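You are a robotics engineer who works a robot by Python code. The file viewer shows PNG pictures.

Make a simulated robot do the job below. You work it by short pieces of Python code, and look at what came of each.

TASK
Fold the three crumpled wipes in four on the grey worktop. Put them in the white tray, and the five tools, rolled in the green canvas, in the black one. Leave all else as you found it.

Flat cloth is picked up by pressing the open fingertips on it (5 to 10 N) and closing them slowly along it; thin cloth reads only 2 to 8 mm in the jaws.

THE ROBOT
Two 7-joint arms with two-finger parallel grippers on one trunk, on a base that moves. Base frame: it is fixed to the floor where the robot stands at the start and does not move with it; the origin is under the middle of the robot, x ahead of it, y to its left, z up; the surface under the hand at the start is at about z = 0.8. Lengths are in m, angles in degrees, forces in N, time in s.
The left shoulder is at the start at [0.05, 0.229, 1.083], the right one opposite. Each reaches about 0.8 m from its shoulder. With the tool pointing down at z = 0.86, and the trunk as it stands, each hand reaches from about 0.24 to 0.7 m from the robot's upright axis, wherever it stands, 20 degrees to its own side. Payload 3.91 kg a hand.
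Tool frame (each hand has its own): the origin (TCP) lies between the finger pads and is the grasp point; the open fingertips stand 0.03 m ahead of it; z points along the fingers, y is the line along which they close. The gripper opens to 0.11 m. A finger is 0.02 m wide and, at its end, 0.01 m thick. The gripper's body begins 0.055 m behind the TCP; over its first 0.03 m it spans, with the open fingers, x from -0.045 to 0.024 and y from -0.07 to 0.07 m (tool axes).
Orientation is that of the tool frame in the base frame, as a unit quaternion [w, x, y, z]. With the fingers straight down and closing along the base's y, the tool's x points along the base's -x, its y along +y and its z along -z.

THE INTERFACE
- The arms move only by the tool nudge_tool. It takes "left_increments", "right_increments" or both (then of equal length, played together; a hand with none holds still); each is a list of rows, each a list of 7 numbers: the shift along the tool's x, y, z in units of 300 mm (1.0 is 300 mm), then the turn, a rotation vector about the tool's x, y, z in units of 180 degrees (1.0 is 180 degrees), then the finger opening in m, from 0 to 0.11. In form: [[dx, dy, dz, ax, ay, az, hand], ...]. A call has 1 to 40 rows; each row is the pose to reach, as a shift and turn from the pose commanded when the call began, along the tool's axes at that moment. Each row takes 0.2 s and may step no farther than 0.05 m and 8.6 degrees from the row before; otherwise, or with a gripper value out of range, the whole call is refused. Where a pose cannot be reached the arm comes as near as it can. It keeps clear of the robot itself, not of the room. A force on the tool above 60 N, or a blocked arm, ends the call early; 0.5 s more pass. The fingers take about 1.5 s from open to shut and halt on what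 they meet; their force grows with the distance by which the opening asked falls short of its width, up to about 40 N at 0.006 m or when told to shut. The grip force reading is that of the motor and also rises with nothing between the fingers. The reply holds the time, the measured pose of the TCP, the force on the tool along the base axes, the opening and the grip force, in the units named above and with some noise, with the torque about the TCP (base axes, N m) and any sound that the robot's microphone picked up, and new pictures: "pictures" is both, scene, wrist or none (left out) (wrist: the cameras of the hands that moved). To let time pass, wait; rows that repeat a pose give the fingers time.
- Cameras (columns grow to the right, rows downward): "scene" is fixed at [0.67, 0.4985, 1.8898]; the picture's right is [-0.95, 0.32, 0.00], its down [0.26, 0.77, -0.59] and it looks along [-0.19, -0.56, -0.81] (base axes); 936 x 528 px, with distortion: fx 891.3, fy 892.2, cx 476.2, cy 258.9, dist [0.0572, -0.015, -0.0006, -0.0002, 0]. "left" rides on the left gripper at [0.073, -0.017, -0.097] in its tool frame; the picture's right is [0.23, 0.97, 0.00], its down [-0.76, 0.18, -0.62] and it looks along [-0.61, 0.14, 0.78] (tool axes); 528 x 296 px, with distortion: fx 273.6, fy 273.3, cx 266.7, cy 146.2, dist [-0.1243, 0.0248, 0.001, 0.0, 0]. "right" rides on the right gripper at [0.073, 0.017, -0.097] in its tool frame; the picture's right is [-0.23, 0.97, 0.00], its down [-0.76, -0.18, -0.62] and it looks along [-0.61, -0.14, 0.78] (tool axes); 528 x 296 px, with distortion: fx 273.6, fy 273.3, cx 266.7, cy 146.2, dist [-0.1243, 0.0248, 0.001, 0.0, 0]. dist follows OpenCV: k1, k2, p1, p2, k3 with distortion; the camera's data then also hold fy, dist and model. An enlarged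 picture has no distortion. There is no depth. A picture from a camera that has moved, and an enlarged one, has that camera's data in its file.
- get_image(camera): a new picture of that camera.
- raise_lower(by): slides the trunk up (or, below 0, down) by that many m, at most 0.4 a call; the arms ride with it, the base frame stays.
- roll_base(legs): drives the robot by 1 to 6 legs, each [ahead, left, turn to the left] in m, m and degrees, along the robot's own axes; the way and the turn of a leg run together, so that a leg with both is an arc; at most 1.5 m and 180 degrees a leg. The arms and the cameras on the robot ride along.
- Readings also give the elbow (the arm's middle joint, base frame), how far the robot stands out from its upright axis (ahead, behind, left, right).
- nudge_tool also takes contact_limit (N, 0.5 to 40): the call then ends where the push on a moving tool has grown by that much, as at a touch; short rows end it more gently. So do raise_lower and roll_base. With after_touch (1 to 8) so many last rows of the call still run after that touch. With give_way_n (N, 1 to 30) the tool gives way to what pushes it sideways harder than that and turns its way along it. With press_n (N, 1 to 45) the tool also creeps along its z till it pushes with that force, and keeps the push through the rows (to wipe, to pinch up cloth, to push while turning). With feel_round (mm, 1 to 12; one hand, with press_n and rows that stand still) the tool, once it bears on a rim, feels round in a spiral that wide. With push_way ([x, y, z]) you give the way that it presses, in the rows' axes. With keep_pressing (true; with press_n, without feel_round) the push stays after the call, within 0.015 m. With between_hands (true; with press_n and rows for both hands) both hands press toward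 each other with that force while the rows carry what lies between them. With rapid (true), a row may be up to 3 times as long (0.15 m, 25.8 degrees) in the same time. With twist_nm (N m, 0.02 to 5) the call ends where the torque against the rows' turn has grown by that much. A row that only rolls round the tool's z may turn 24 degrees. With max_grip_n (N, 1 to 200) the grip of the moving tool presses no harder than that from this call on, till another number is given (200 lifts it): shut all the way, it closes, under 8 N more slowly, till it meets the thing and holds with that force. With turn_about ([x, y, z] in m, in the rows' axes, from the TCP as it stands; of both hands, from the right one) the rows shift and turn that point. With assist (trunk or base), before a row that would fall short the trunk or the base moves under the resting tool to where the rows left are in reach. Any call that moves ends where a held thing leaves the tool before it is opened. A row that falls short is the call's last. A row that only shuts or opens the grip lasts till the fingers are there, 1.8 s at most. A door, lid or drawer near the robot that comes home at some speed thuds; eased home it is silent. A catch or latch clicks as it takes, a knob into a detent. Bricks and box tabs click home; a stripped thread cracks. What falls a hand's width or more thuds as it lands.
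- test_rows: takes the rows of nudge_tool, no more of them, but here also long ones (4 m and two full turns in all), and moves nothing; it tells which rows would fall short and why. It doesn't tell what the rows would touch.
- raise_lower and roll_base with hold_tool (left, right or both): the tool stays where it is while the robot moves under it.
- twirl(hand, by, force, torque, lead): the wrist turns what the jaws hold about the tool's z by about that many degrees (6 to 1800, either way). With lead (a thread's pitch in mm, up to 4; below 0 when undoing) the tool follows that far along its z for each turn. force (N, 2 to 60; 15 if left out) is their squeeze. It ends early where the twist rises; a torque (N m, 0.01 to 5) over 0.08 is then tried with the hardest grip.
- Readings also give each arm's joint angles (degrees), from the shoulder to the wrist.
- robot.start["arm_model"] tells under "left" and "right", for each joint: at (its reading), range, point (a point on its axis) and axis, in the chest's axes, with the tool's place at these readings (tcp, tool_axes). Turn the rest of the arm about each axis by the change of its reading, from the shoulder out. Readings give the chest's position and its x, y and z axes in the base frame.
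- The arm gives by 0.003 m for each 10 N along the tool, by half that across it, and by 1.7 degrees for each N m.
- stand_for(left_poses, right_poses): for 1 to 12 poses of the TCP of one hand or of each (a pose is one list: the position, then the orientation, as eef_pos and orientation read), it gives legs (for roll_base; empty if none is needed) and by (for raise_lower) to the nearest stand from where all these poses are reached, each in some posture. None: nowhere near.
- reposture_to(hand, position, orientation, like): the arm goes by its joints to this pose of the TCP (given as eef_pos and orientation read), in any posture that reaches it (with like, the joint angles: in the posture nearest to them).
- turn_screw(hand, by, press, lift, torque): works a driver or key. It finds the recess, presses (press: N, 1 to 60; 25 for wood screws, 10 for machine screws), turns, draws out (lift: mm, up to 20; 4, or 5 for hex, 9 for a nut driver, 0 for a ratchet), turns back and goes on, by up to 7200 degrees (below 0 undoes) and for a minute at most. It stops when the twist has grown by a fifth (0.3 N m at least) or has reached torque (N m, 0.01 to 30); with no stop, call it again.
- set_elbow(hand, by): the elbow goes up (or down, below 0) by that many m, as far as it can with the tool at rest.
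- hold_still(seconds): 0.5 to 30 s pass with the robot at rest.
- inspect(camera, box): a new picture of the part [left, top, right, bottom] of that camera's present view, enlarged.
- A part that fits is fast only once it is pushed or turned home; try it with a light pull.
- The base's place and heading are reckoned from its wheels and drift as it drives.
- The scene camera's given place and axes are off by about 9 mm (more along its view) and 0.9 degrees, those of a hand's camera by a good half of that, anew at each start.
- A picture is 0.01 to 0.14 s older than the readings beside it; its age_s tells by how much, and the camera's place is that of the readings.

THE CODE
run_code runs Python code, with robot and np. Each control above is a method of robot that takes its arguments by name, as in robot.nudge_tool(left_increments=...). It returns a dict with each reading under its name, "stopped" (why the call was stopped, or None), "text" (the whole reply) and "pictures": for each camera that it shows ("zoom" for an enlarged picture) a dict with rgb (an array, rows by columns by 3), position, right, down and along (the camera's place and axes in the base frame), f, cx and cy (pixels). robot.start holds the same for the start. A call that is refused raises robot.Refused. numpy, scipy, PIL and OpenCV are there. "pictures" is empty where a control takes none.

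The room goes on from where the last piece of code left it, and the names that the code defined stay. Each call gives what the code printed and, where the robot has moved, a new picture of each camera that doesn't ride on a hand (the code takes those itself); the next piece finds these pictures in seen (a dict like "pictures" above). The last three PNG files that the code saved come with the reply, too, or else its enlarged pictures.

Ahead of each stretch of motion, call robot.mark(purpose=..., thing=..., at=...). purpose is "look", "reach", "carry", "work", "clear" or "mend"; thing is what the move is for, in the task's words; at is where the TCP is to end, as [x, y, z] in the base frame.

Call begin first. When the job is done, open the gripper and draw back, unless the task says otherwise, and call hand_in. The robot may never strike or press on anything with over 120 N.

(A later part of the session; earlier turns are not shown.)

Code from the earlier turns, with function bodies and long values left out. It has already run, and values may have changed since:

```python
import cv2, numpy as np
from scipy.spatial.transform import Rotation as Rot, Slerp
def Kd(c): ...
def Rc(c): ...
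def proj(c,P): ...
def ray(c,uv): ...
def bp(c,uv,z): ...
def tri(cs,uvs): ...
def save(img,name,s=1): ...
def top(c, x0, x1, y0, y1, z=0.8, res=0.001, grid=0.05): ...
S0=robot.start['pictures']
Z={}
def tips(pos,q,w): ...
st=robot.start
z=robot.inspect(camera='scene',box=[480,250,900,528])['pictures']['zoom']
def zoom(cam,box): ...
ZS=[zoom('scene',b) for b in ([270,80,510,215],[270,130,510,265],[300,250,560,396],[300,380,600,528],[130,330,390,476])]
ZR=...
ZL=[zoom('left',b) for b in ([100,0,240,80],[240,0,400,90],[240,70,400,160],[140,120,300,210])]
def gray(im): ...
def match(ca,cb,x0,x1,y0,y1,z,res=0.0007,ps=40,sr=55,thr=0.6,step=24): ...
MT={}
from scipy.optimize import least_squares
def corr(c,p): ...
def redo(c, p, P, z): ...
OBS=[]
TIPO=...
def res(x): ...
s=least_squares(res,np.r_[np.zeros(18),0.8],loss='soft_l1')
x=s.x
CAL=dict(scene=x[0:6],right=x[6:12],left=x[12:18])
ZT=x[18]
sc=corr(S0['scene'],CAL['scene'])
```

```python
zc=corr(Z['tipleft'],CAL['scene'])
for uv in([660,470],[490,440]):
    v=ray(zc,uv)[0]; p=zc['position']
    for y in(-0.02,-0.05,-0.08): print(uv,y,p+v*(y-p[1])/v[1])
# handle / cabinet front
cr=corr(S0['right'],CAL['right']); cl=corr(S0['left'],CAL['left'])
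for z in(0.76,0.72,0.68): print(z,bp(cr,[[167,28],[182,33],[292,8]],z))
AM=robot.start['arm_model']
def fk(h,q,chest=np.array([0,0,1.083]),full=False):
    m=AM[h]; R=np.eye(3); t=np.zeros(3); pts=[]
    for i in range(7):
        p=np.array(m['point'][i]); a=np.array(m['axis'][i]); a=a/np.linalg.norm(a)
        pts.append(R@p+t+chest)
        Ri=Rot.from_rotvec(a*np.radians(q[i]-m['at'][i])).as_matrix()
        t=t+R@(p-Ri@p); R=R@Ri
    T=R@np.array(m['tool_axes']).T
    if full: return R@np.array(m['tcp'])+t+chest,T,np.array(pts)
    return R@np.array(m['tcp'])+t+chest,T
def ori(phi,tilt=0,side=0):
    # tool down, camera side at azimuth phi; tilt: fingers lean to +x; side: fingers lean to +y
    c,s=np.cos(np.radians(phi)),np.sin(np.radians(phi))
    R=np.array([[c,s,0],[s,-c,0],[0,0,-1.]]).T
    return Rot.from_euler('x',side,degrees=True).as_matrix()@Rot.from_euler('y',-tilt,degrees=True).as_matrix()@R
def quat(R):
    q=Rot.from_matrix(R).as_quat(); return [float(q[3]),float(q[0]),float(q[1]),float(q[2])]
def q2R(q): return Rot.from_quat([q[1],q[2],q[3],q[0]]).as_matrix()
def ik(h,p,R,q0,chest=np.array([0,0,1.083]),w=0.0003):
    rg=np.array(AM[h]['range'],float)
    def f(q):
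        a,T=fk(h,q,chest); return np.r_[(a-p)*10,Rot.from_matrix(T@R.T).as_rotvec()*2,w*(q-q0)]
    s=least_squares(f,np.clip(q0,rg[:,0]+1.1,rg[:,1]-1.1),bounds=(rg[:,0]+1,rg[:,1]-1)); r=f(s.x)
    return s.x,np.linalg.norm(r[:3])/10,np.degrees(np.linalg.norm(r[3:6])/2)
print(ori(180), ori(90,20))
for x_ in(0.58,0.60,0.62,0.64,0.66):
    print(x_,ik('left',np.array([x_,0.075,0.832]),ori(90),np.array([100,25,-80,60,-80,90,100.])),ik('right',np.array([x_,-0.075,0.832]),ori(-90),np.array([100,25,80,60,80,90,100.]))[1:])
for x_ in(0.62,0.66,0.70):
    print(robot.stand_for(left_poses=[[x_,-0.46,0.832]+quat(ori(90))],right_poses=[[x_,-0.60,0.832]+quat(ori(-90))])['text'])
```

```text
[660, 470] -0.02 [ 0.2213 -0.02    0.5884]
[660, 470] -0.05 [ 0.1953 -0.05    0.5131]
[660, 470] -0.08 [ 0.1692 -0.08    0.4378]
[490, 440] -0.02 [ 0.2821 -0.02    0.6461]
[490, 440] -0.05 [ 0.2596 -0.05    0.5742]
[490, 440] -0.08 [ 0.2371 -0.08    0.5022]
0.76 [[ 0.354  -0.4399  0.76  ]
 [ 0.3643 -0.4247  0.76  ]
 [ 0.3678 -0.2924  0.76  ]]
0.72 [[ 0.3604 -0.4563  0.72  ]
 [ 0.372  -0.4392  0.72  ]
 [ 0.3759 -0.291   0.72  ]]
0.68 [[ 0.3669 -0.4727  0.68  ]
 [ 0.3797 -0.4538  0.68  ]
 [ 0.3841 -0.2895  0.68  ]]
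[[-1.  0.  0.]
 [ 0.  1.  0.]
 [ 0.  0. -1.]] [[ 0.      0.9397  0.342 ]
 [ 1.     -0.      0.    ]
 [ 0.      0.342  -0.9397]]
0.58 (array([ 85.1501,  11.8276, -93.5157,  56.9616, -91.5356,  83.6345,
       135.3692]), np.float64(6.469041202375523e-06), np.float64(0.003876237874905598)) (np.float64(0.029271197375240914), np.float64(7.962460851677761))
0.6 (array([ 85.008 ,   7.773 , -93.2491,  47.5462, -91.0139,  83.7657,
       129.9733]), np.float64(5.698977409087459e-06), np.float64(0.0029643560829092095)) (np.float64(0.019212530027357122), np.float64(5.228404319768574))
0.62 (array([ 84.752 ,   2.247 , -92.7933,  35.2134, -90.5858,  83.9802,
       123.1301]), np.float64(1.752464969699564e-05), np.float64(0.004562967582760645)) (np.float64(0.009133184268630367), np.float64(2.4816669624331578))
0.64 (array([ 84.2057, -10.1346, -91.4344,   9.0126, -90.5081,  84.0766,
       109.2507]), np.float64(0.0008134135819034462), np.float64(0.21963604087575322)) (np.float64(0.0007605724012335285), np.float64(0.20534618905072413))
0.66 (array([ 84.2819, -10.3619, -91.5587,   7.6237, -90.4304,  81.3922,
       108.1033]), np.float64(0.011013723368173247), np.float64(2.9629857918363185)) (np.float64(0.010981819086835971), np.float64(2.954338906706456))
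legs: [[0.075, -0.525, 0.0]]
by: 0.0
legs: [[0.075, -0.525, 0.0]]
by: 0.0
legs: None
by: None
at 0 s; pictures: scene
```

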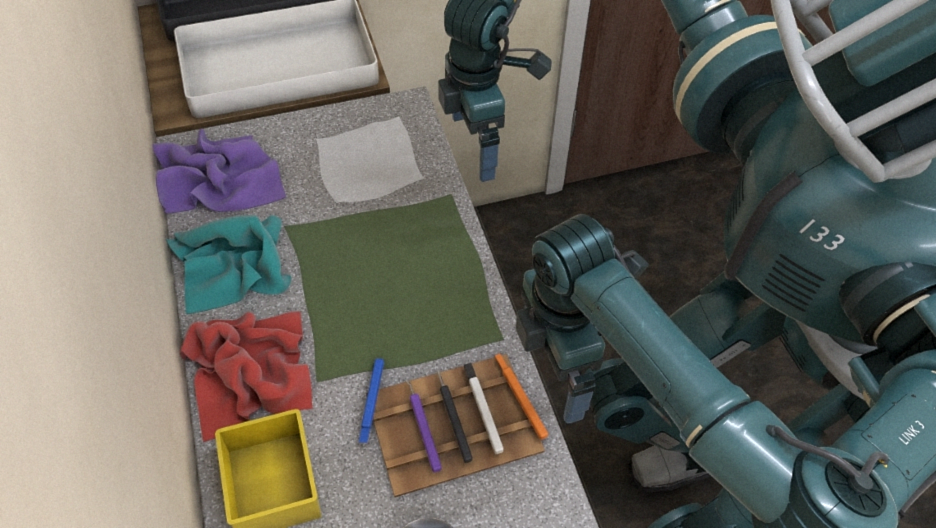

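```python
print(bp(sc,[[482,206],[545,194],[565,184],[650,168],[730,152]],0.0))
for x_ in(0.67,0.68,0.69):
    print(x_,robot.stand_for(left_poses=[[x_,-0.46,0.832]+quat(ori(90))],right_poses=[[x_,-0.60,0.832]+quat(ori(-90))])['text'])
for y_ in(-0.75,-0.95):
    print(y_,robot.stand_for(right_poses=[[0.6,y_,0.83]+quat(ori(0))])['text'])
Z['tr1']=zoom('scene',[130,0,400,140]); Z['wall']=zoom('scene',[380,0,780,225])
Z['r2']=zoom('right',[0,130,130,296]); save(Z['tr1']['rgb'],'a.png');save(Z['wall']['rgb'],'b.png');save(Z['r2']['rgb'],'c.png',2)
```

```text
[[ 0.1237 -0.9617  0.    ]
 [-0.0559 -0.9486  0.    ]
 [-0.1223 -0.9653  0.    ]
 [-0.3735 -0.9463  0.    ]
 [-0.6177 -0.9309  0.    ]]
0.67 legs: [[0.075, -0.525, 0.0]]
by: 0.0
0.68 legs: [[0.075, -0.525, 0.0]]
by: -0.1
0.69 legs: None
by: None
-0.75 legs: [[0.075, -0.3, 0.0], [0.0, 0.0, 15.0]]
by: 0.0
-0.95 legs: [[0.075, -0.525, 0.0], [0.0, 0.0, 15.0]]
by: 0.0
at 0 s; pictures: scene, a.png, b.png, c.png
```

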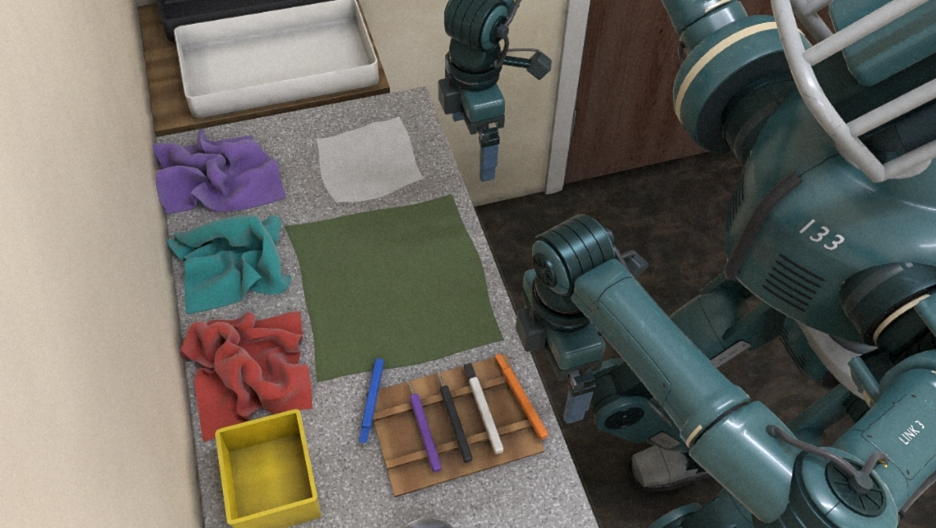

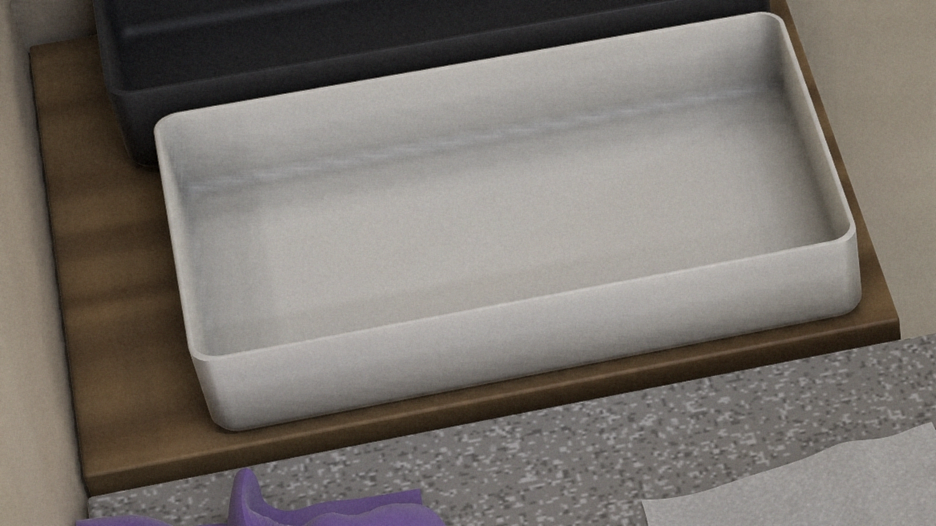

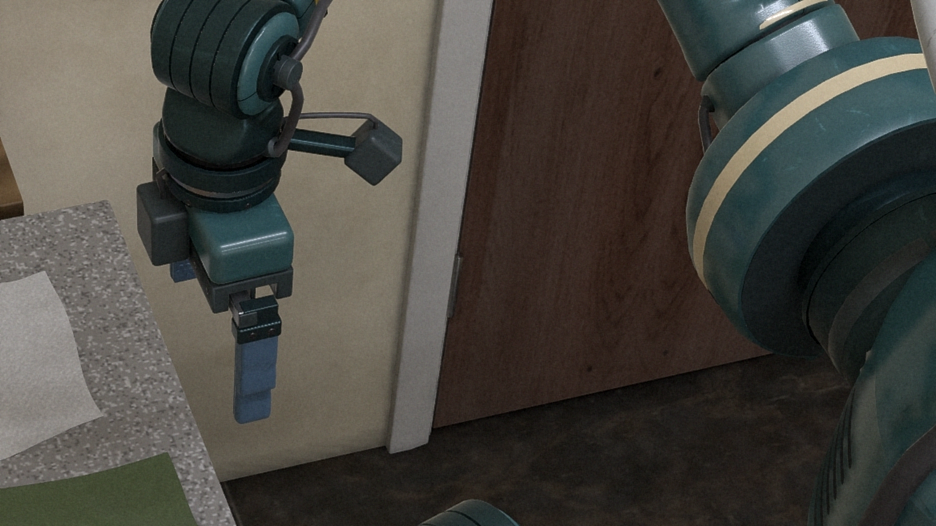

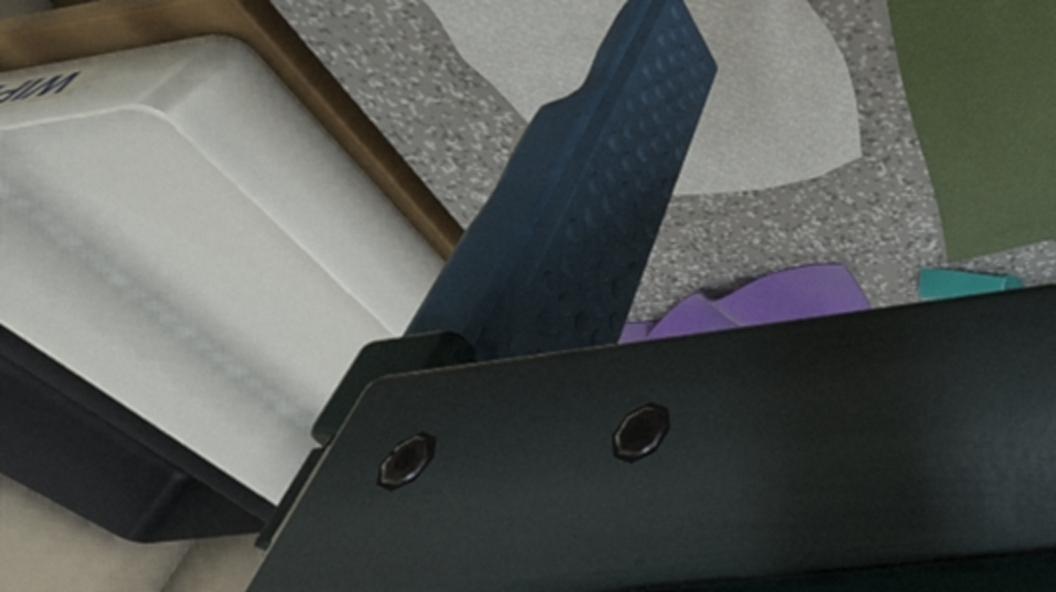

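```python
a=corr(Z['tr1'],CAL['scene']); b=corr(Z['r2'],CAL['right'])
print('rim corner',tri([a,b],[[850,236],[75,54]]))
print('base corner',tri([a,b],[[855,308],[112,18]]))
print('shelf corner',tri([a,cr],[[899,319],[53,123]]))
Z['r3']=zoom('right',[0,70,140,170]); save(Z['r3']['rgb'],'c.png',2)
for z in(0.85,0.88,0.9,0.92):
    print(z,bp(a,[[850,236],[200,358],[158,118],[778,14],[112,95]],z)[:,:2].round(3).tolist(), bp(a,[[899,319],[90,476],[30,47],[780,0]],z-0.05)[:,:2].round(3).tolist())
```

```text
rim corner (array([ 0.4396, -0.6555,  0.85  ]), [array([ 0. , -0.4]), array([ 0.3, -0.1])])
base corner (array([ 0.4398, -0.6595,  0.8017]), [array([-0.2, -3. ]), array([ 2.1, -0.8])])
shelf corner (array([ 0.4207, -0.646 ,  0.7944]), [array([0.9, 6.5]), array([-2.3,  1.1])])
0.85 [[0.44, -0.655], [0.75, -0.666], [0.746, -0.844], [0.431, -0.83], [0.765, -0.869]] [[0.421, -0.645], [0.815, -0.658], [0.806, -0.987], [0.416, -0.906]]
0.88 [[0.446, -0.622], [0.748, -0.632], [0.743, -0.805], [0.438, -0.792], [0.762, -0.829]] [[0.428, -0.613], [0.811, -0.626], [0.802, -0.946], [0.423, -0.867]]
0.9 [[0.451, -0.6], [0.746, -0.61], [0.742, -0.779], [0.443, -0.766], [0.761, -0.802]] [[0.433, -0.592], [0.808, -0.604], [0.8, -0.919], [0.428, -0.841]]
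0.92 [[0.455, -0.577], [0.745, -0.587], [0.74, -0.753], [0.447, -0.74], [0.759, -0.776]] [[0.437, -0.571], [0.805, -0.583], [0.797, -0.891], [0.432, -0.815]]
at 0 s; pictures: c.png
```

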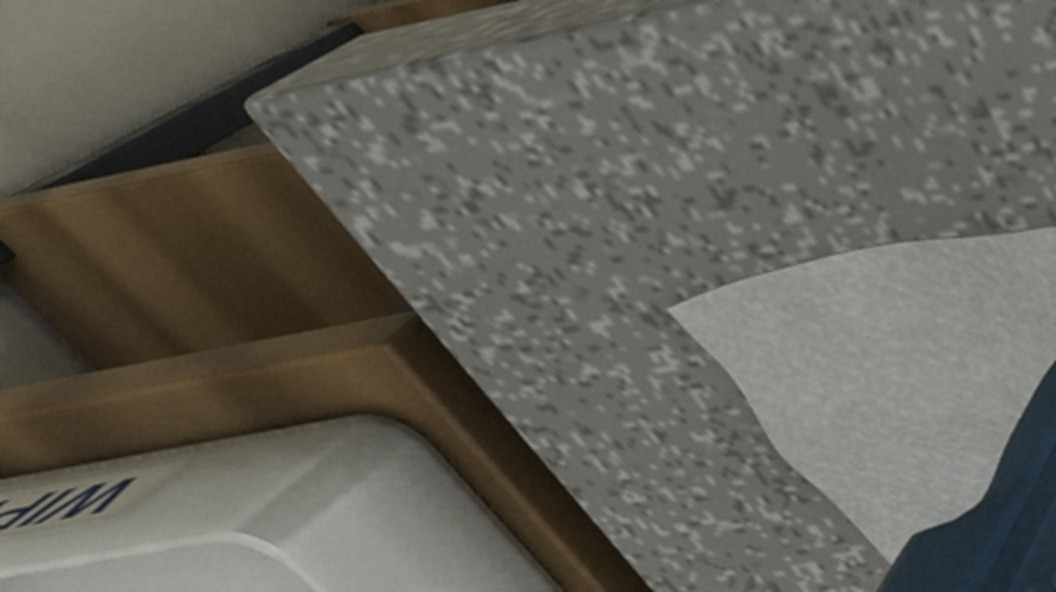

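```python
ST=dict(robot.start)
def upd(r):
    for k,v in r.items():
        if k!='pictures': ST[k]=v
    return r
def pose(h): return np.array(ST[h+'_eef_pos']),q2R(ST[h+'_orientation'])
GW=dict(left=0.11,right=0.11)
def show(r=None):
    if r is not None and r.get('stopped'): print('STOPPED',r['stopped'])
    if r is not None:
        ex=[l for l in r['text'].split('\n') if not any(l.startswith(k) for k in('t:','left_','right_','trunk','robot x','stands','chest'))]
        if ex: print('TXT',ex)
    for h in('left','right'):
        p,R=pose(h); print(h,p,'z',R[:,2].round(2),'phi %.0f'%np.degrees(np.arctan2(R[1,0],R[0,0])),'w',ST[h+'_grip_width'],'gf',ST[h+'_grasp_force'],'F',ST[h+'_wrist_force'],'elb',ST[h+'_elbow'],'q',ST[h+'_joint angles'])
    print('t',ST['t'],'base',ST['robot x, y, heading'],'out',ST['stands out'],'chest',ST['chest position'])
def path(W,v=0.035,av=7.0,smooth=True,ease=True):
    # W: dict hand -> list of (p,R,w) waypoints (same count); returns dict hand -> list of absolute (p,R,w) rows
    hs=list(W); P={h:[pose(h)+(GW[h],)]+[(np.array(a,float),b,c) for a,b,c in W[h]] for h in hs}
    n=len(P[hs[0]]); d=[0]
    for i in range(1,n):
        d.append(d[-1]+max(max(np.linalg.norm(P[h][i][0]-P[h][i-1][0])/v,np.degrees(Rot.from_matrix(P[h][i][1]@P[h][i-1][1].T).magnitude())/av,1e-3) for h in hs))
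    d=np.array(d); L=d[-1]
    if ease:
        N=int(np.ceil(L+1.2)); vv=np.ones(N); vv[0]=vv[-1]=0.45
        if N>5: vv[1]=vv[-2]=0.9
        while vv.sum()<L: vv=np.insert(vv,N//2,1)
        s=np.cumsum(vv)/vv.sum()*L
    else:
        N=max(1,int(np.ceil(L))); s=np.arange(1,N+1)/N*L
    s=np.minimum(s,L); out={}
    from scipy.interpolate import PchipInterpolator
    for h in hs:
        X=np.array([a[0] for a in P[h]])
        xs=PchipInterpolator(d,X)(s) if (smooth and n>2) else np.stack([np.interp(s,d,X[:,k]) for k in range(3)],1)
        Rs=Slerp(d,Rot.from_matrix([a[1] for a in P[h]]))(s).as_matrix(); ws=np.interp(s,d,[a[2] for a in P[h]])
        out[h]=list(zip(xs,Rs,ws))
    return out
def rel(h,rows):
    p0,R0=pose(h); o=[]; last=GW[h]
    for i,(p,R,w) in enumerate(rows):
        wf=rows[-1][2]
        if i<len(rows)-1 and (abs(w-last)<0.0035): w=last
        if 0<abs(w-wf)<0.0035 and w!=last: w=wf
        last=w
        o.append([float(a) for a in np.r_[R0.T@(p-p0)/0.3,Rot.from_matrix(R0.T@R).as_rotvec()/np.pi,np.clip(w,0,0.11)]])
    return o
def test(rows):
    r=robot.test_rows(**{h+'_increments':rel(h,rows[h][:40]) for h in rows}); return r['text']
def play(rows,pictures='none',**kw):
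    n=len(next(iter(rows.values())))
    for i in range(0,n,40):
        a={h+'_increments':rel(h,rows[h][i:i+40]) for h in rows}
        r=upd(robot.nudge_tool(pictures=pictures,**a,**kw))
        for h in rows: GW[h]=a[h+'_increments'][-1][6]
        if r['stopped']: break
    return r
def go(v=0.035,av=7.0,smooth=True,kw={},**W):
    rows=path(W,v,av,smooth); r=play(rows,**kw); show(r); return r
qL=ik('left',np.array([0.54,0.02,0.95]),ori(90),np.array([105,15,-105,70,-70,90,130.])); print(qL,fk('left',qL[0],full=True)[2][3])
for q0 in([105,15,-105,60,-70,90,110.],[115,10,-125,60,-50,90,110.]):
    qR=ik('right',np.array([0.56,-0.17,0.95]),ori(-90),np.array(q0)); print(qR,fk('right',qR[0],full=True)[2][3])
for h,q1 in(('left',qL[0]),('right',qR[0])):
    q0=np.array(AM[h]['at'])
    for t in np.linspace(0,1,7):
        p,T,J=fk(h,q0+(q1-q0)*t,full=True); print(h,p,T[:,2].round(2),J[3])
```

```text
(array([ 105.1307,    7.9061, -104.8857,   65.0983,  -71.0076,   85.145 ,
        144.4231]), np.float64(2.142463345540648e-06), np.float64(0.001230711599575685)) [0.3503 0.2525 1.1589]
(array([ 107.0963,   27.336 , -108.5774,   72.2018,  -72.3114,   84.9444,
        131.6016]), np.float64(9.517150253286954e-06), np.float64(0.003437432711779989)) [ 0.3234 -0.3545  1.1604]
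(array([ 118.4234,   21.5298, -130.0131,   72.2007,  -54.8385,   74.0079,
        126.0848]), np.float64(9.769550277290356e-06), np.float64(0.004118746273100264)) [ 0.3147 -0.3285  1.2116]
left [0.4123 0.0585 1.0172] [-0.  0. -1.] [0.3182 0.3428 1.1907]
left [0.4346 0.0487 1.0074] [-0.02 -0.   -1.  ] [0.3255 0.3282 1.1865]
left [0.4566 0.0402 0.9965] [-0.03 -0.01 -1.  ] [0.3321 0.3134 1.1818]
left [0.4784 0.0332 0.985 ] [-0.03 -0.01 -1.  ] [0.3379 0.2983 1.1767]
left [0.4996 0.0275 0.9731] [-0.02 -0.01 -1.  ] [0.3429 0.2832 1.1711]
left [0.5201 0.0232 0.9614] [-0.01 -0.01 -1.  ] [0.347  0.2679 1.1651]
left [0.54 0.02 0.95] [ 0. -0. -1.] [0.3503 0.2525 1.1589]
right [ 0.3783 -0.3196  0.9955] [ 0.  0. -1.] [ 0.1324 -0.4853  1.238 ]
right [ 0.375  -0.3993  0.9746] [ 0.09  0.27 -0.96] [ 0.0681 -0.5273  1.1678]
right [ 0.3915 -0.3924  0.9166] [ 0.11  0.54 -0.83] [ 0.0724 -0.5388  1.0774]
right [ 0.4334 -0.3102  0.8744] [ 0.01  0.71 -0.71] [ 0.1405 -0.5191  1.0186]
right [ 0.4712 -0.2078  0.867 ] [-0.16  0.67 -0.72] [ 0.2343 -0.4725  1.026 ]
right [ 0.5046 -0.1503  0.8834] [-0.2   0.42 -0.88] [ 0.3046 -0.4062  1.1004]
right [ 0.56 -0.17  0.95] [-0. -0. -1.] [ 0.3147 -0.3285  1.2116]
at 0 s; pictures: none, as the robot has not moved
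```

```python
robot.mark(purpose='reach',thing='purple wipe',at=[0.66,-0.46,0.832])
qL=ik('left',np.array([0.56,0.02,0.98]),ori(90),np.array([108,12,-108,65,-70,85,140.]))[0]
r=upd(robot.reposture_to(hand='left',position=[0.56,0.02,0.98],orientation=quat(ori(90)),like=[float(a) for a in qL])); show(r)
qR=ik('right',np.array([0.57,-0.17,0.98]),ori(-90),np.array([120,18,-130,65,-52,80,120.]))[0]
robot.mark(purpose='reach',thing='purple wipe',at=[0.68,-0.59,0.832])
try:
    r=upd(robot.reposture_to(hand='right',position=[0.57,-0.17,0.98],orientation=quat(ori(-90)),like=[float(a) for a in qR])); show(r)
except robot.Refused as e: print('refused',e)
```

```text
left [0.5598 0.0202 0.9802] z [ 0.  0. -1.] phi 90 w 0.1099 gf 0.0 F [0.0, -0.2, 0.3] elb [0.347, 0.2329, 1.174] q [108.1, 4.2, -107.1, 55.9, -66.3, 87.7, 138.6]
right [ 0.3782 -0.3196  0.9953] z [ 0.  0. -1.] phi 180 w 0.1099 gf 0.0 F [-0.1, 0.2, 0.0] elb [0.1329, -0.4852, 1.2378] q [-22.2, 122.6, 27.0, 116.4, -62.3, 78.0, -142.3]
t 5.3 base [0.0009, -0.0004, 0.0] out [0.63, 0.3, 0.3, 0.56] chest [-0.0001, -0.0, 1.0833]
left [0.5597 0.02   0.9798] z [ 0. -0. -1.] phi 90 w 0.1099 gf 0.1 F [0.0, 0.1, -0.1] elb [0.3482, 0.2339, 1.1701] q [107.3, 4.4, -105.5, 55.8, -67.8, 88.5, 138.8]
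right [ 0.5698 -0.1698  0.9799] z [-0.  0. -1.] phi -90 w 0.1099 gf 0.0 F [0.1, 0.3, -0.2] elb [0.3139, -0.3199, 1.2177] q [119.6, 19.9, -129.0, 66.9, -52.7, 78.5, 123.4]
t 11.1 base [0.0009, -0.0004, 0.0] out [0.64, 0.3, 0.3, 0.39] chest [-0.0001, 0.0001, 1.0827]
at 11 s; pictures: scene
```

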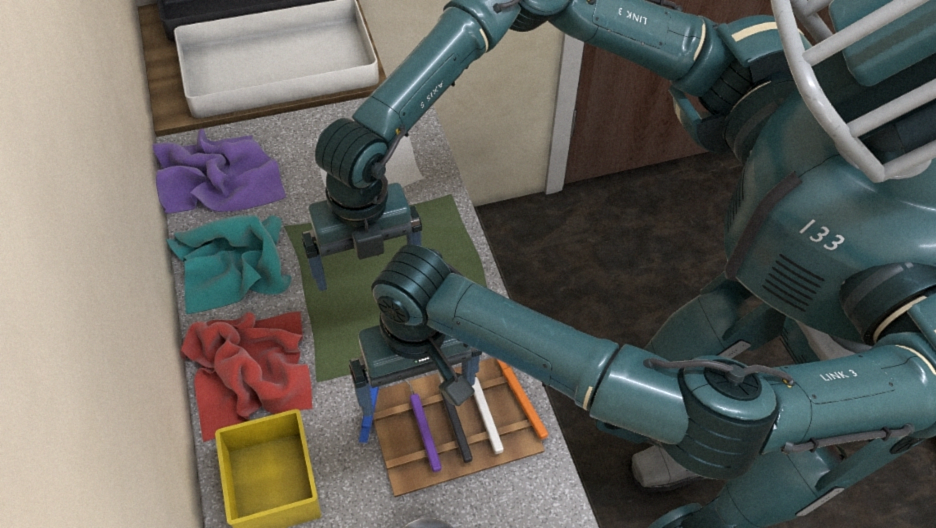

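```python
def img(cam): return robot.get_image(camera=cam)['pictures'][cam]
S1={c:img(c) for c in('left','right')}
ZL1=[zoom('left',b) for b in ([0,0,200,112],[160,0,360,112],[330,0,528,112],[0,90,200,200],[160,90,360,200],[330,90,528,200])]
ZR1=[zoom('right',b) for b in ([0,0,200,112],[160,0,360,112],[330,0,528,112],[0,90,200,200],[160,90,360,200],[330,90,528,200])]
Z['tip2r']=zoom('scene',[290,200,450,300]); Z['tip2l']=zoom('scene',[330,350,510,455])
for h,k,nm in(('right','tip2r','a.png'),('left','tip2l','b.png')):
    im=Z[k]['rgb'].copy(); uv=proj(corr(Z[k],CAL['scene']),tips(ST[h+'_eef_pos'],ST[h+'_orientation'],0.11)); print(uv.round(0).tolist())
    for u in uv: cv2.circle(im,(int(u[0]),int(u[1])),2,(255,0,0),-1)
    save(im,nm)
ST1=dict(ST)
save(np.vstack([S1['left']['rgb'],S1['right']['rgb']]),'c.png',2)
```

```text
[[672.0, 281.0], [695.0, 344.0], [735.0, 334.0], [711.0, 271.0], [234.0, 395.0], [253.0, 460.0], [212.0, 471.0], [194.0, 406.0]]
[[247.0, 330.0], [224.0, 255.0], [182.0, 267.0], [204.0, 342.0], [705.0, 195.0], [678.0, 123.0], [719.0, 111.0], [746.0, 183.0]]
at 11 s; pictures: a.png, b.png, c.png
```

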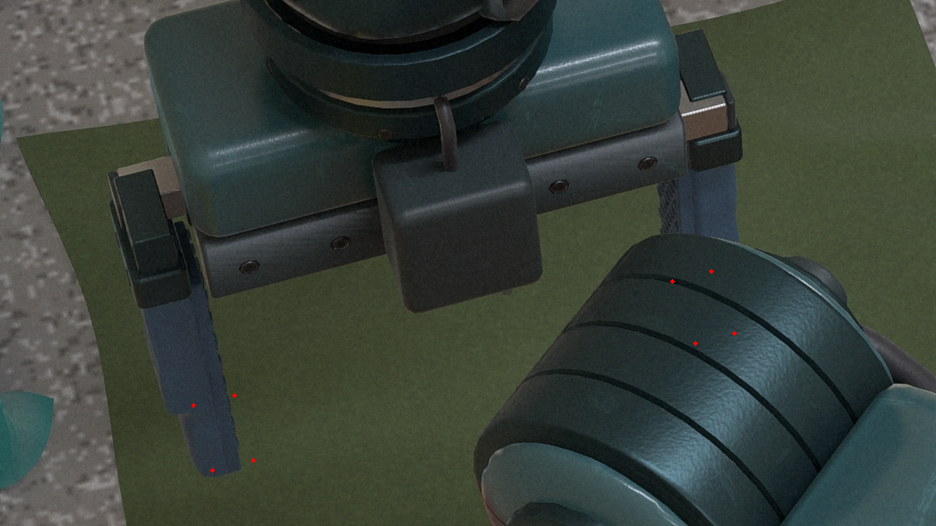

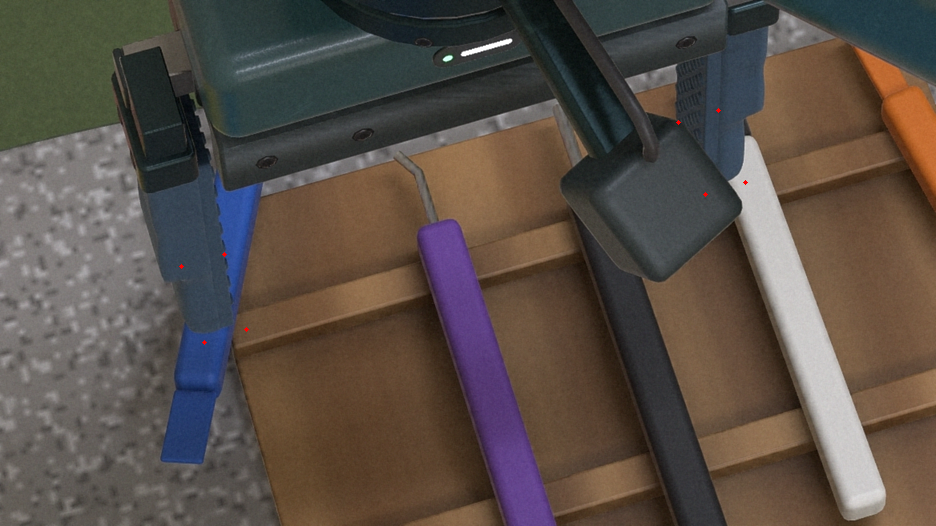

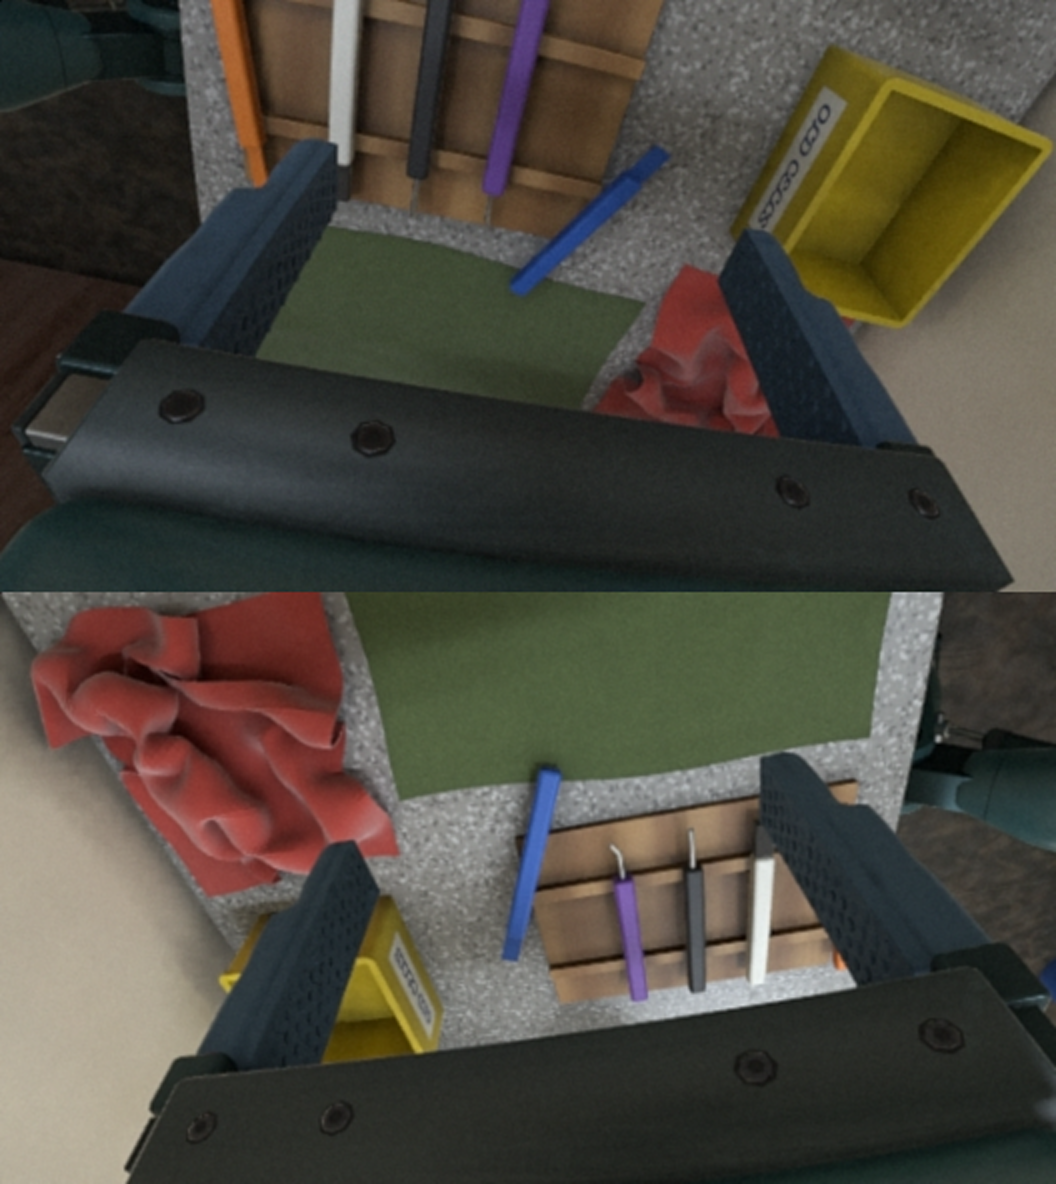

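```python
ims=[];TZ={}
for h,bs in(('left',([120,55,210,105],[330,100,420,150])),('right',([130,110,220,160],[350,70,440,120]))):
    row=[]
    for i,b in enumerate(bs):
        z=zoom(h,b); TZ[h,i]=z; im=np.clip(z['rgb']*1.5,0,255).astype(np.uint8)
        T=tips(ST[h+'_eef_pos'],ST[h+'_orientation'],0.11)
        for cz,col in((z,(0,255,0)),(corr(z,CAL[h]),(255,0,0))):
            uv=proj(cz,T)
            for u in uv:
                if abs(u).max()<2000: cv2.circle(im,(int(u[0]),int(u[1])),2,col,-1)
        print(h,i,proj(z,T).round(0).tolist())
        row.append(im)
    ims.append(np.hstack(row))
save(np.vstack(ims),'a.png')
```

```text
left 0 [[1406.0, 330.0], [1321.0, 486.0], [1406.0, 503.0], [1498.0, 350.0], [272.0, 86.0], [273.0, 279.0], [166.0, 258.0], [156.0, 61.0]]
left 1 [[227.0, 77.0], [140.0, 235.0], [226.0, 252.0], [319.0, 97.0], [-919.0, -170.0], [-918.0, 25.0], [-1026.0, 4.0], [-1036.0, -195.0]]
right 0 [[1378.0, -225.0], [1376.0, -29.0], [1485.0, -50.0], [1497.0, -250.0], [217.0, 21.0], [304.0, 180.0], [216.0, 197.0], [124.0, 41.0]]
right 1 [[111.0, 18.0], [109.0, 204.0], [212.0, 184.0], [223.0, -6.0], [-986.0, 251.0], [-905.0, 401.0], [-987.0, 417.0], [-1075.0, 270.0]]
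at 11 s; pictures: a.png
```

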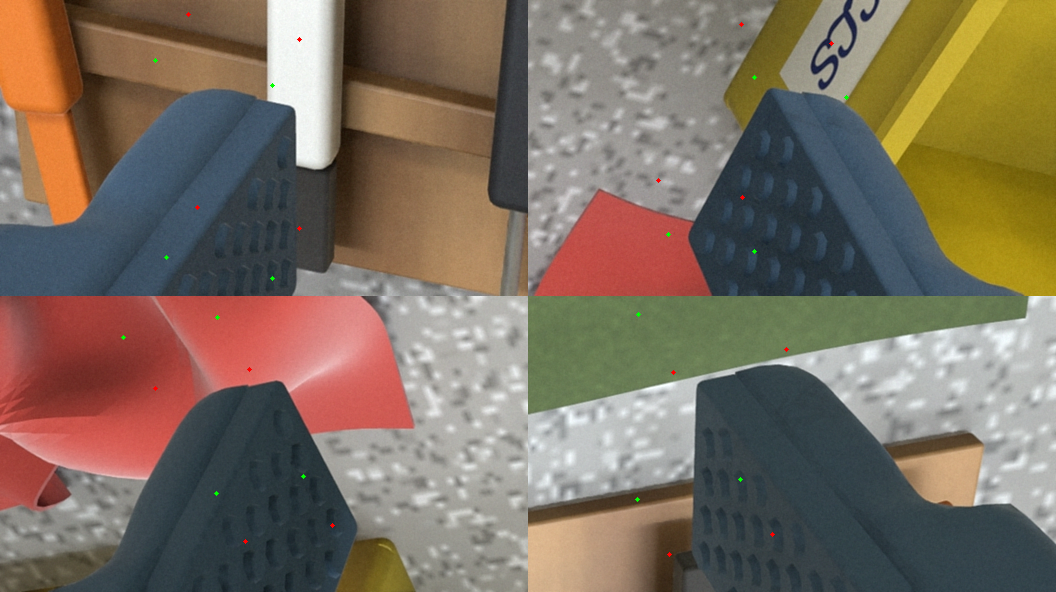

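```python
Tl=tips(ST['left_eef_pos'],ST['left_orientation'],0.11);Tr=tips(ST['right_eef_pos'],ST['right_orientation'],0.11)
HT=[('left',TZ['left',0],Tl[[4]],np.array([[295,104]])),('left',TZ['left',1],Tl[[0,1]],np.array([[243,85],[160,238]])),
    ('right',TZ['right',0],Tr[[4,5]],np.array([[281,82],[359,233]])),('right',TZ['right',1],Tr[[0]],np.array([[169,83]]))]
def match(ca,cb,x0,x1,y0,y1,z,res=0.0007,ps=36,sr=55,thr=0.6,step=20):
    A=top(ca,x0,x1,y0,y1,z,res,0);B=top(cb,x0,x1,y0,y1,z,res,0) if isinstance(cb,dict) else cb
    ga,gb=[cv2.GaussianBlur(gray(i),(0,0),1.0)-cv2.GaussianBlur(gray(i),(0,0),6) for i in(A,B)]
    def okk(I):
        hs=cv2.cvtColor(I,cv2.COLOR_RGB2HSV); return (hs[...,1]<55)&(hs[...,2]>50)
    ok=okk(A);okb=okk(B); out=[]
    for r in range(sr,A.shape[0]-ps-sr,step):
        for c in range(sr,A.shape[1]-ps-sr,step):
            if ok[r-3:r+ps+3,c-3:c+ps+3].mean()<0.97: continue
            t=ga[r:r+ps,c:c+ps]
            if t.std()<2.5: continue
            S=gb[r-sr:r+ps+sr,c-sr:c+ps+sr]
            m=cv2.matchTemplate(S+np.random.randn(*S.shape).astype(np.float32)*0.3,t,cv2.TM_CCOEFF_NORMED)
            _,v,_,l=cv2.minMaxLoc(m)
            if v<thr or min(l)<1 or max(l)>=2*sr: continue
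            if okb[r-sr+l[1]:r-sr+l[1]+ps,c-sr+l[0]:c-sr+l[0]+ps].mean()<0.97: continue
            def sub(a,b,c): return 0.5*(a-c)/(a-2*b+c)
            dc=l[0]-sr+sub(*m[l[1],l[0]-1:l[0]+2]); dr=l[1]-sr+sub(*m[l[1]-1:l[1]+2,l[0]])
            Pa=np.array([x1-(r+ps/2)*res,y1-(c+ps/2)*res,z]); Pb=Pa-np.array([dr*res,dc*res,0])
            out.append((Pa,Pb,v))
    return out
for nm,Zs in(('right',ZR1),('left',ZL1)):
    g=[]
    for a in Zs:
        for b in ZS: g+=match(a,b,0.32,0.9,-0.5,0.25,0.8,thr=0.7)
    D=np.array([(m[1]-m[0])[:2] for m in g]); md=np.median(D,0); k=np.linalg.norm(D-md,axis=1)<0.008
    print(nm,len(g),k.sum(),md)
    OBS.append((nm,S1[nm],np.array([m[0] for m in g])[k],np.array([m[1] for m in g])[k]))
def armerr(c,e):
    d=dict(c); Rr=Rot.from_rotvec(e[:3]).as_matrix(); R=Rc(c)@Rr.T; d['right'],d['down'],d['along']=R; d['position']=c['position']+e[3:6]; return d
def redo2(c,p,e,P,z):
    q=(P-c['position'])@Rc(c).T; d=armerr(corr(c,p),e); v=q@Rc(d); t=(z-d['position'][2])/v[:,2]
    return d['position']+v*t[:,None]
TIPO2=[(0,)+TIPO[0],(1,)+TIPO[1],(2,Z['tip2r'],Tr[[5]],np.array([[242,470]])),(3,Z['tip2l'],Tl[[0]],np.array([[231,325]]))]
def res(x):
    P=dict(scene=x[0:6],right=x[6:12],left=x[12:18]); z=x[18]; r=[]; E=x[19:].reshape(-1,6)
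    for i,(nm,c,A,B) in enumerate(OBS):
        r.append(((redo2(c,P[nm],E[i],A,z)-redo(S0['scene'],P['scene'],B,z))[:,:2]/0.0005/np.sqrt(len(A)/30)).ravel())
    for i,c,X,uv in TIPO2: r.append(((proj(corr(c,P['scene']),X+E[i][3:]+np.cross(E[i][:3],X-OBS[i][1]['position']))-uv)/6).ravel())
    for h,c,X,uv in HT: r.append(((proj(corr(c,P[h]),X)-uv)/5).ravel())
    r.append((E/np.array([.005]*3+[.0025]*3)).ravel())
    r.append(x[0:3]/0.01);r.append(x[3:6]/np.array([.006,.006,.012]))
    for o in(6,12): r.append(x[o:o+3]/0.007);r.append(x[o+3:o+6]/0.004)
    r.append([(z-0.8)/0.02])
    return np.concatenate(r)
s=least_squares(res,np.r_[np.zeros(18),0.8,np.zeros(24)],loss='soft_l1'); x=s.x
print(np.degrees(x[0:3]),x[3:6]);print(np.degrees(x[6:9]),x[9:12]);print(np.degrees(x[12:15]),x[15:18]);print(x[18],s.cost, np.sqrt(np.diag(np.linalg.inv(s.jac.T@s.jac)))[18])
print(x[19:].reshape(-1,6)); print(res(x)[-67:-43])
CAL=dict(scene=x[0:6],right=x[6:12],left=x[12:18]); ZT=x[18]; sc=corr(S0['scene'],CAL['scene'])
save(top(sc,0.33,0.9,-0.9,0.2,ZT,0.0008),'top.png')
```

```text
right 67 67 [ 0.0266 -0.0207]
left 69 69 [ 0.0255 -0.0099]
[-0.2348 -1.0236  0.308 ] [0.0002 0.0066 0.0189]
[-0.3782  0.2812  0.254 ] [-0.0049 -0.0049 -0.0008]
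[ 0.2453  0.4531 -0.2203] [-0.0008 -0.0014 -0.001 ]
0.799811043320159 26.424646527080952 0.0026314127780270977
[[ 0.0005 -0.0003 -0.0021 -0.0007  0.0003 -0.0025]
 [-0.0043 -0.0046  0.0002  0.0001  0.      0.0028]
 [-0.0073 -0.0016  0.0059  0.     -0.0004 -0.002 ]
 [-0.0001 -0.0033 -0.0003  0.0004 -0.0003  0.0049]]
[ 0.4598  0.2686  0.2622  0.3448 -0.5178 -0.1139 -0.4204  0.0495  0.1425
 -0.7213  0.1575  0.2967  0.3487 -0.4579  0.2067 -0.2437 -0.4629  0.3836
 -0.3643 -0.3473  0.1417  0.3461 -0.1086  0.4721]
at 11 s; pictures: top.png
```

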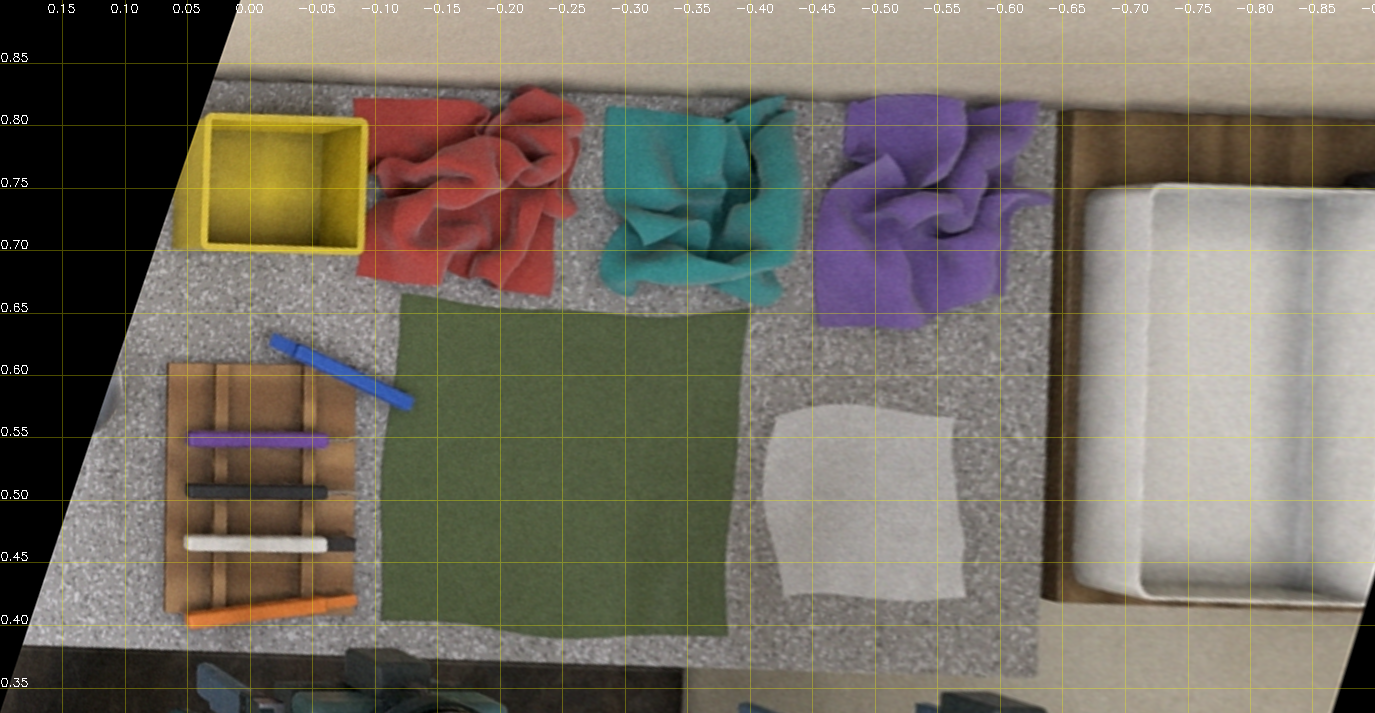

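```python
robot.mark(purpose='reach',thing='purple wipe',at=[0.63,-0.43,0.98])
r=upd(robot.roll_base(legs=[[0.068,-0.45,0]])); show(r)
def hc(h): return corr(img(h),CAL[h])
def zc(cam,box): return corr(zoom(cam,box),CAL[cam])
def zat(cam,P,half=0.06,c=None):
    # enlarged picture round a point
    c=c or hc(cam); u=proj(c,P)[0]; d=np.linalg.norm(np.array(P)-c['position']); H,Wd=c['rgb'].shape[:2]
    hy=min(half*c['f']/d,H/2); hx=min(hy*16/9,Wd/2)
    u[0]=np.clip(u[0],hx,Wd-hx);u[1]=np.clip(u[1],hy,H-hy)
    return zc(cam,[u[0]-hx,u[1]-hy,u[0]+hx,u[1]+hy])
A=hc('left');B=hc('right')
save(np.vstack([A['rgb'],B['rgb']]),'c.png',2)
save(np.hstack([top(c,0.5,0.86,-0.7,-0.3,0.8,0.0006) for c in(A,B)]),'t.png')
```

```text
left [ 0.6331 -0.4321  0.98  ] z [ 0.  0. -1.] phi 90 w 0.1099 gf 0.1 F [0.2, -0.3, 0.6] elb [0.4191, -0.219, 1.17] q [107.3, 4.4, -105.5, 55.8, -67.8, 88.5, 138.8]
right [ 0.645  -0.6217  0.9794] z [-0.  0. -1.] phi -90 w 0.1099 gf 0.1 F [0.1, -0.4, -0.2] elb [0.39, -0.7729, 1.2179] q [119.5, 19.9, -128.9, 66.9, -52.8, 78.5, 123.3]
t 15.4 base [0.0741, -0.4578, 0.6] out [0.64, 0.3, 0.3, 0.39] chest [0.0736, -0.4566, 1.0825]
at 15 s; pictures: scene, c.png, t.png
```

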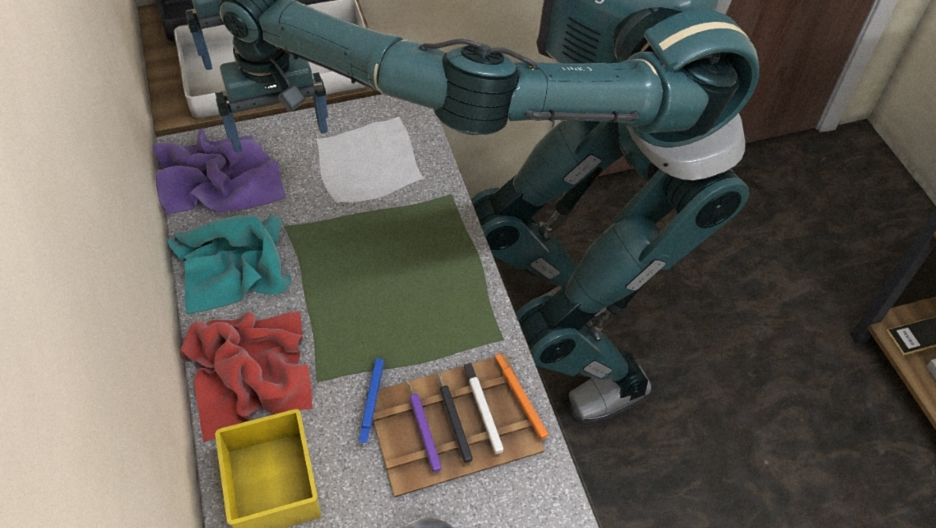

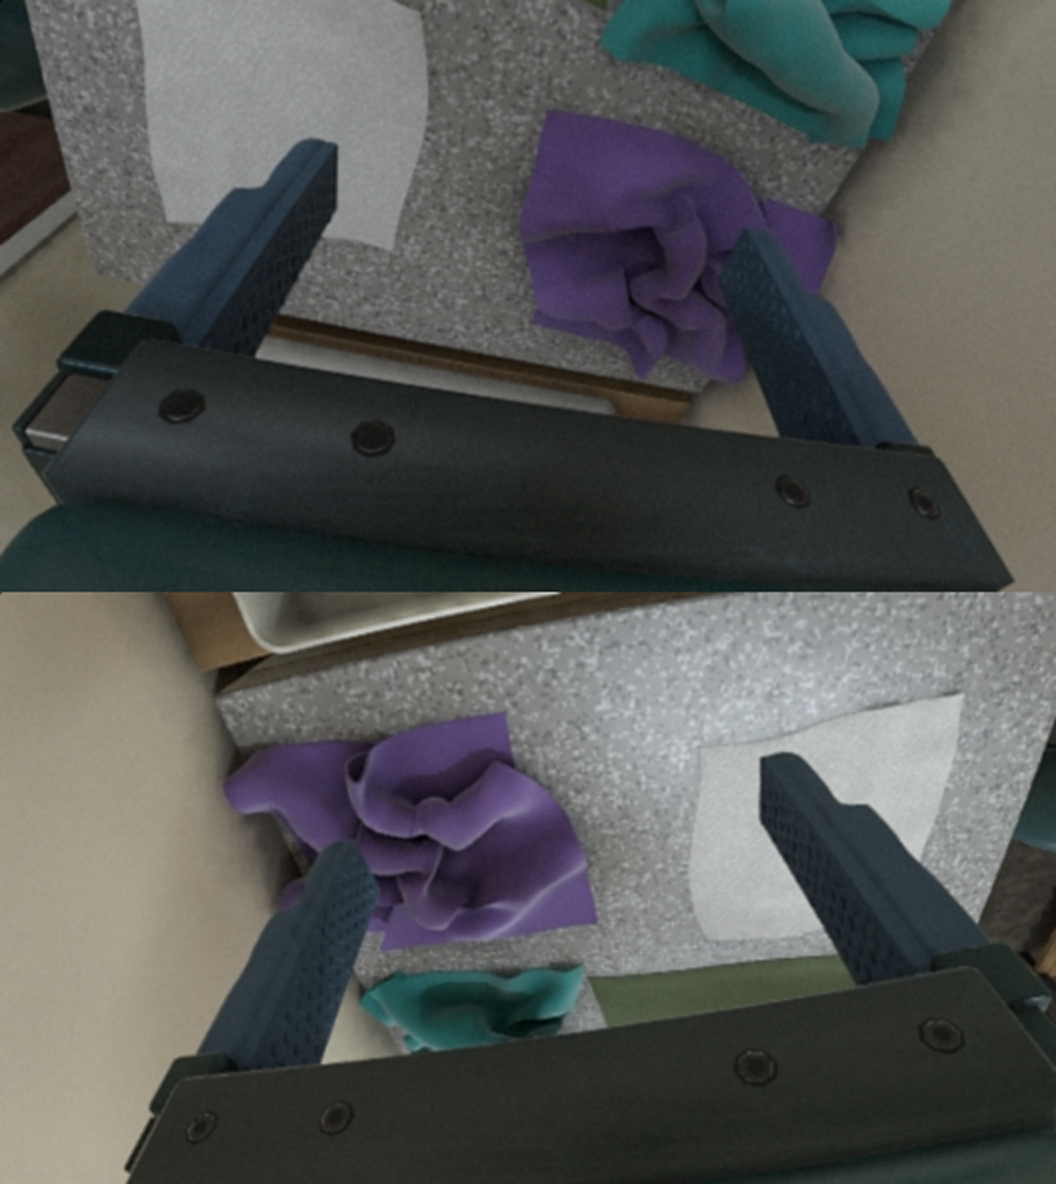

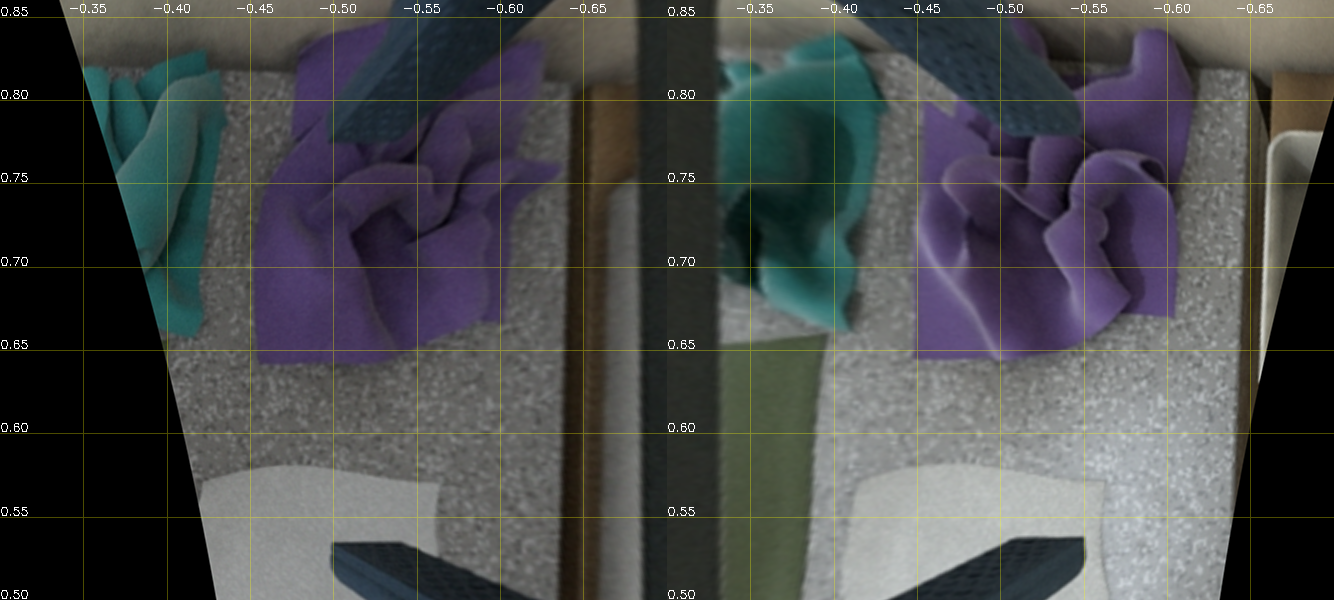

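```python
a=zat('left',[0.67,-0.47,0.8],0.05,A); b=zat('right',[0.70,-0.585,0.8],0.05,B)
save(np.hstack([top(a,0.62,0.74,-0.53,-0.42,0.801,0.0002,0.01),top(b,0.65,0.77,-0.63,-0.52,0.801,0.0002,0.01)]),'t.png')
save(np.vstack([a['rgb'],b['rgb']]),'c.png',1.6)
rows=path(dict(left=[([0.662,-0.46,0.89],ori(90),0.03),([0.665,-0.464,0.838],ori(90),0.03)],right=[([0.690,-0.60,0.89],ori(-90),0.03),([0.693,-0.595,0.838],ori(-90),0.03)]),v=0.025)
print(len(rows['left']),test(rows))
```

```text
8 every row is in reach
at 15 s; pictures: scene, t.png, c.png
```

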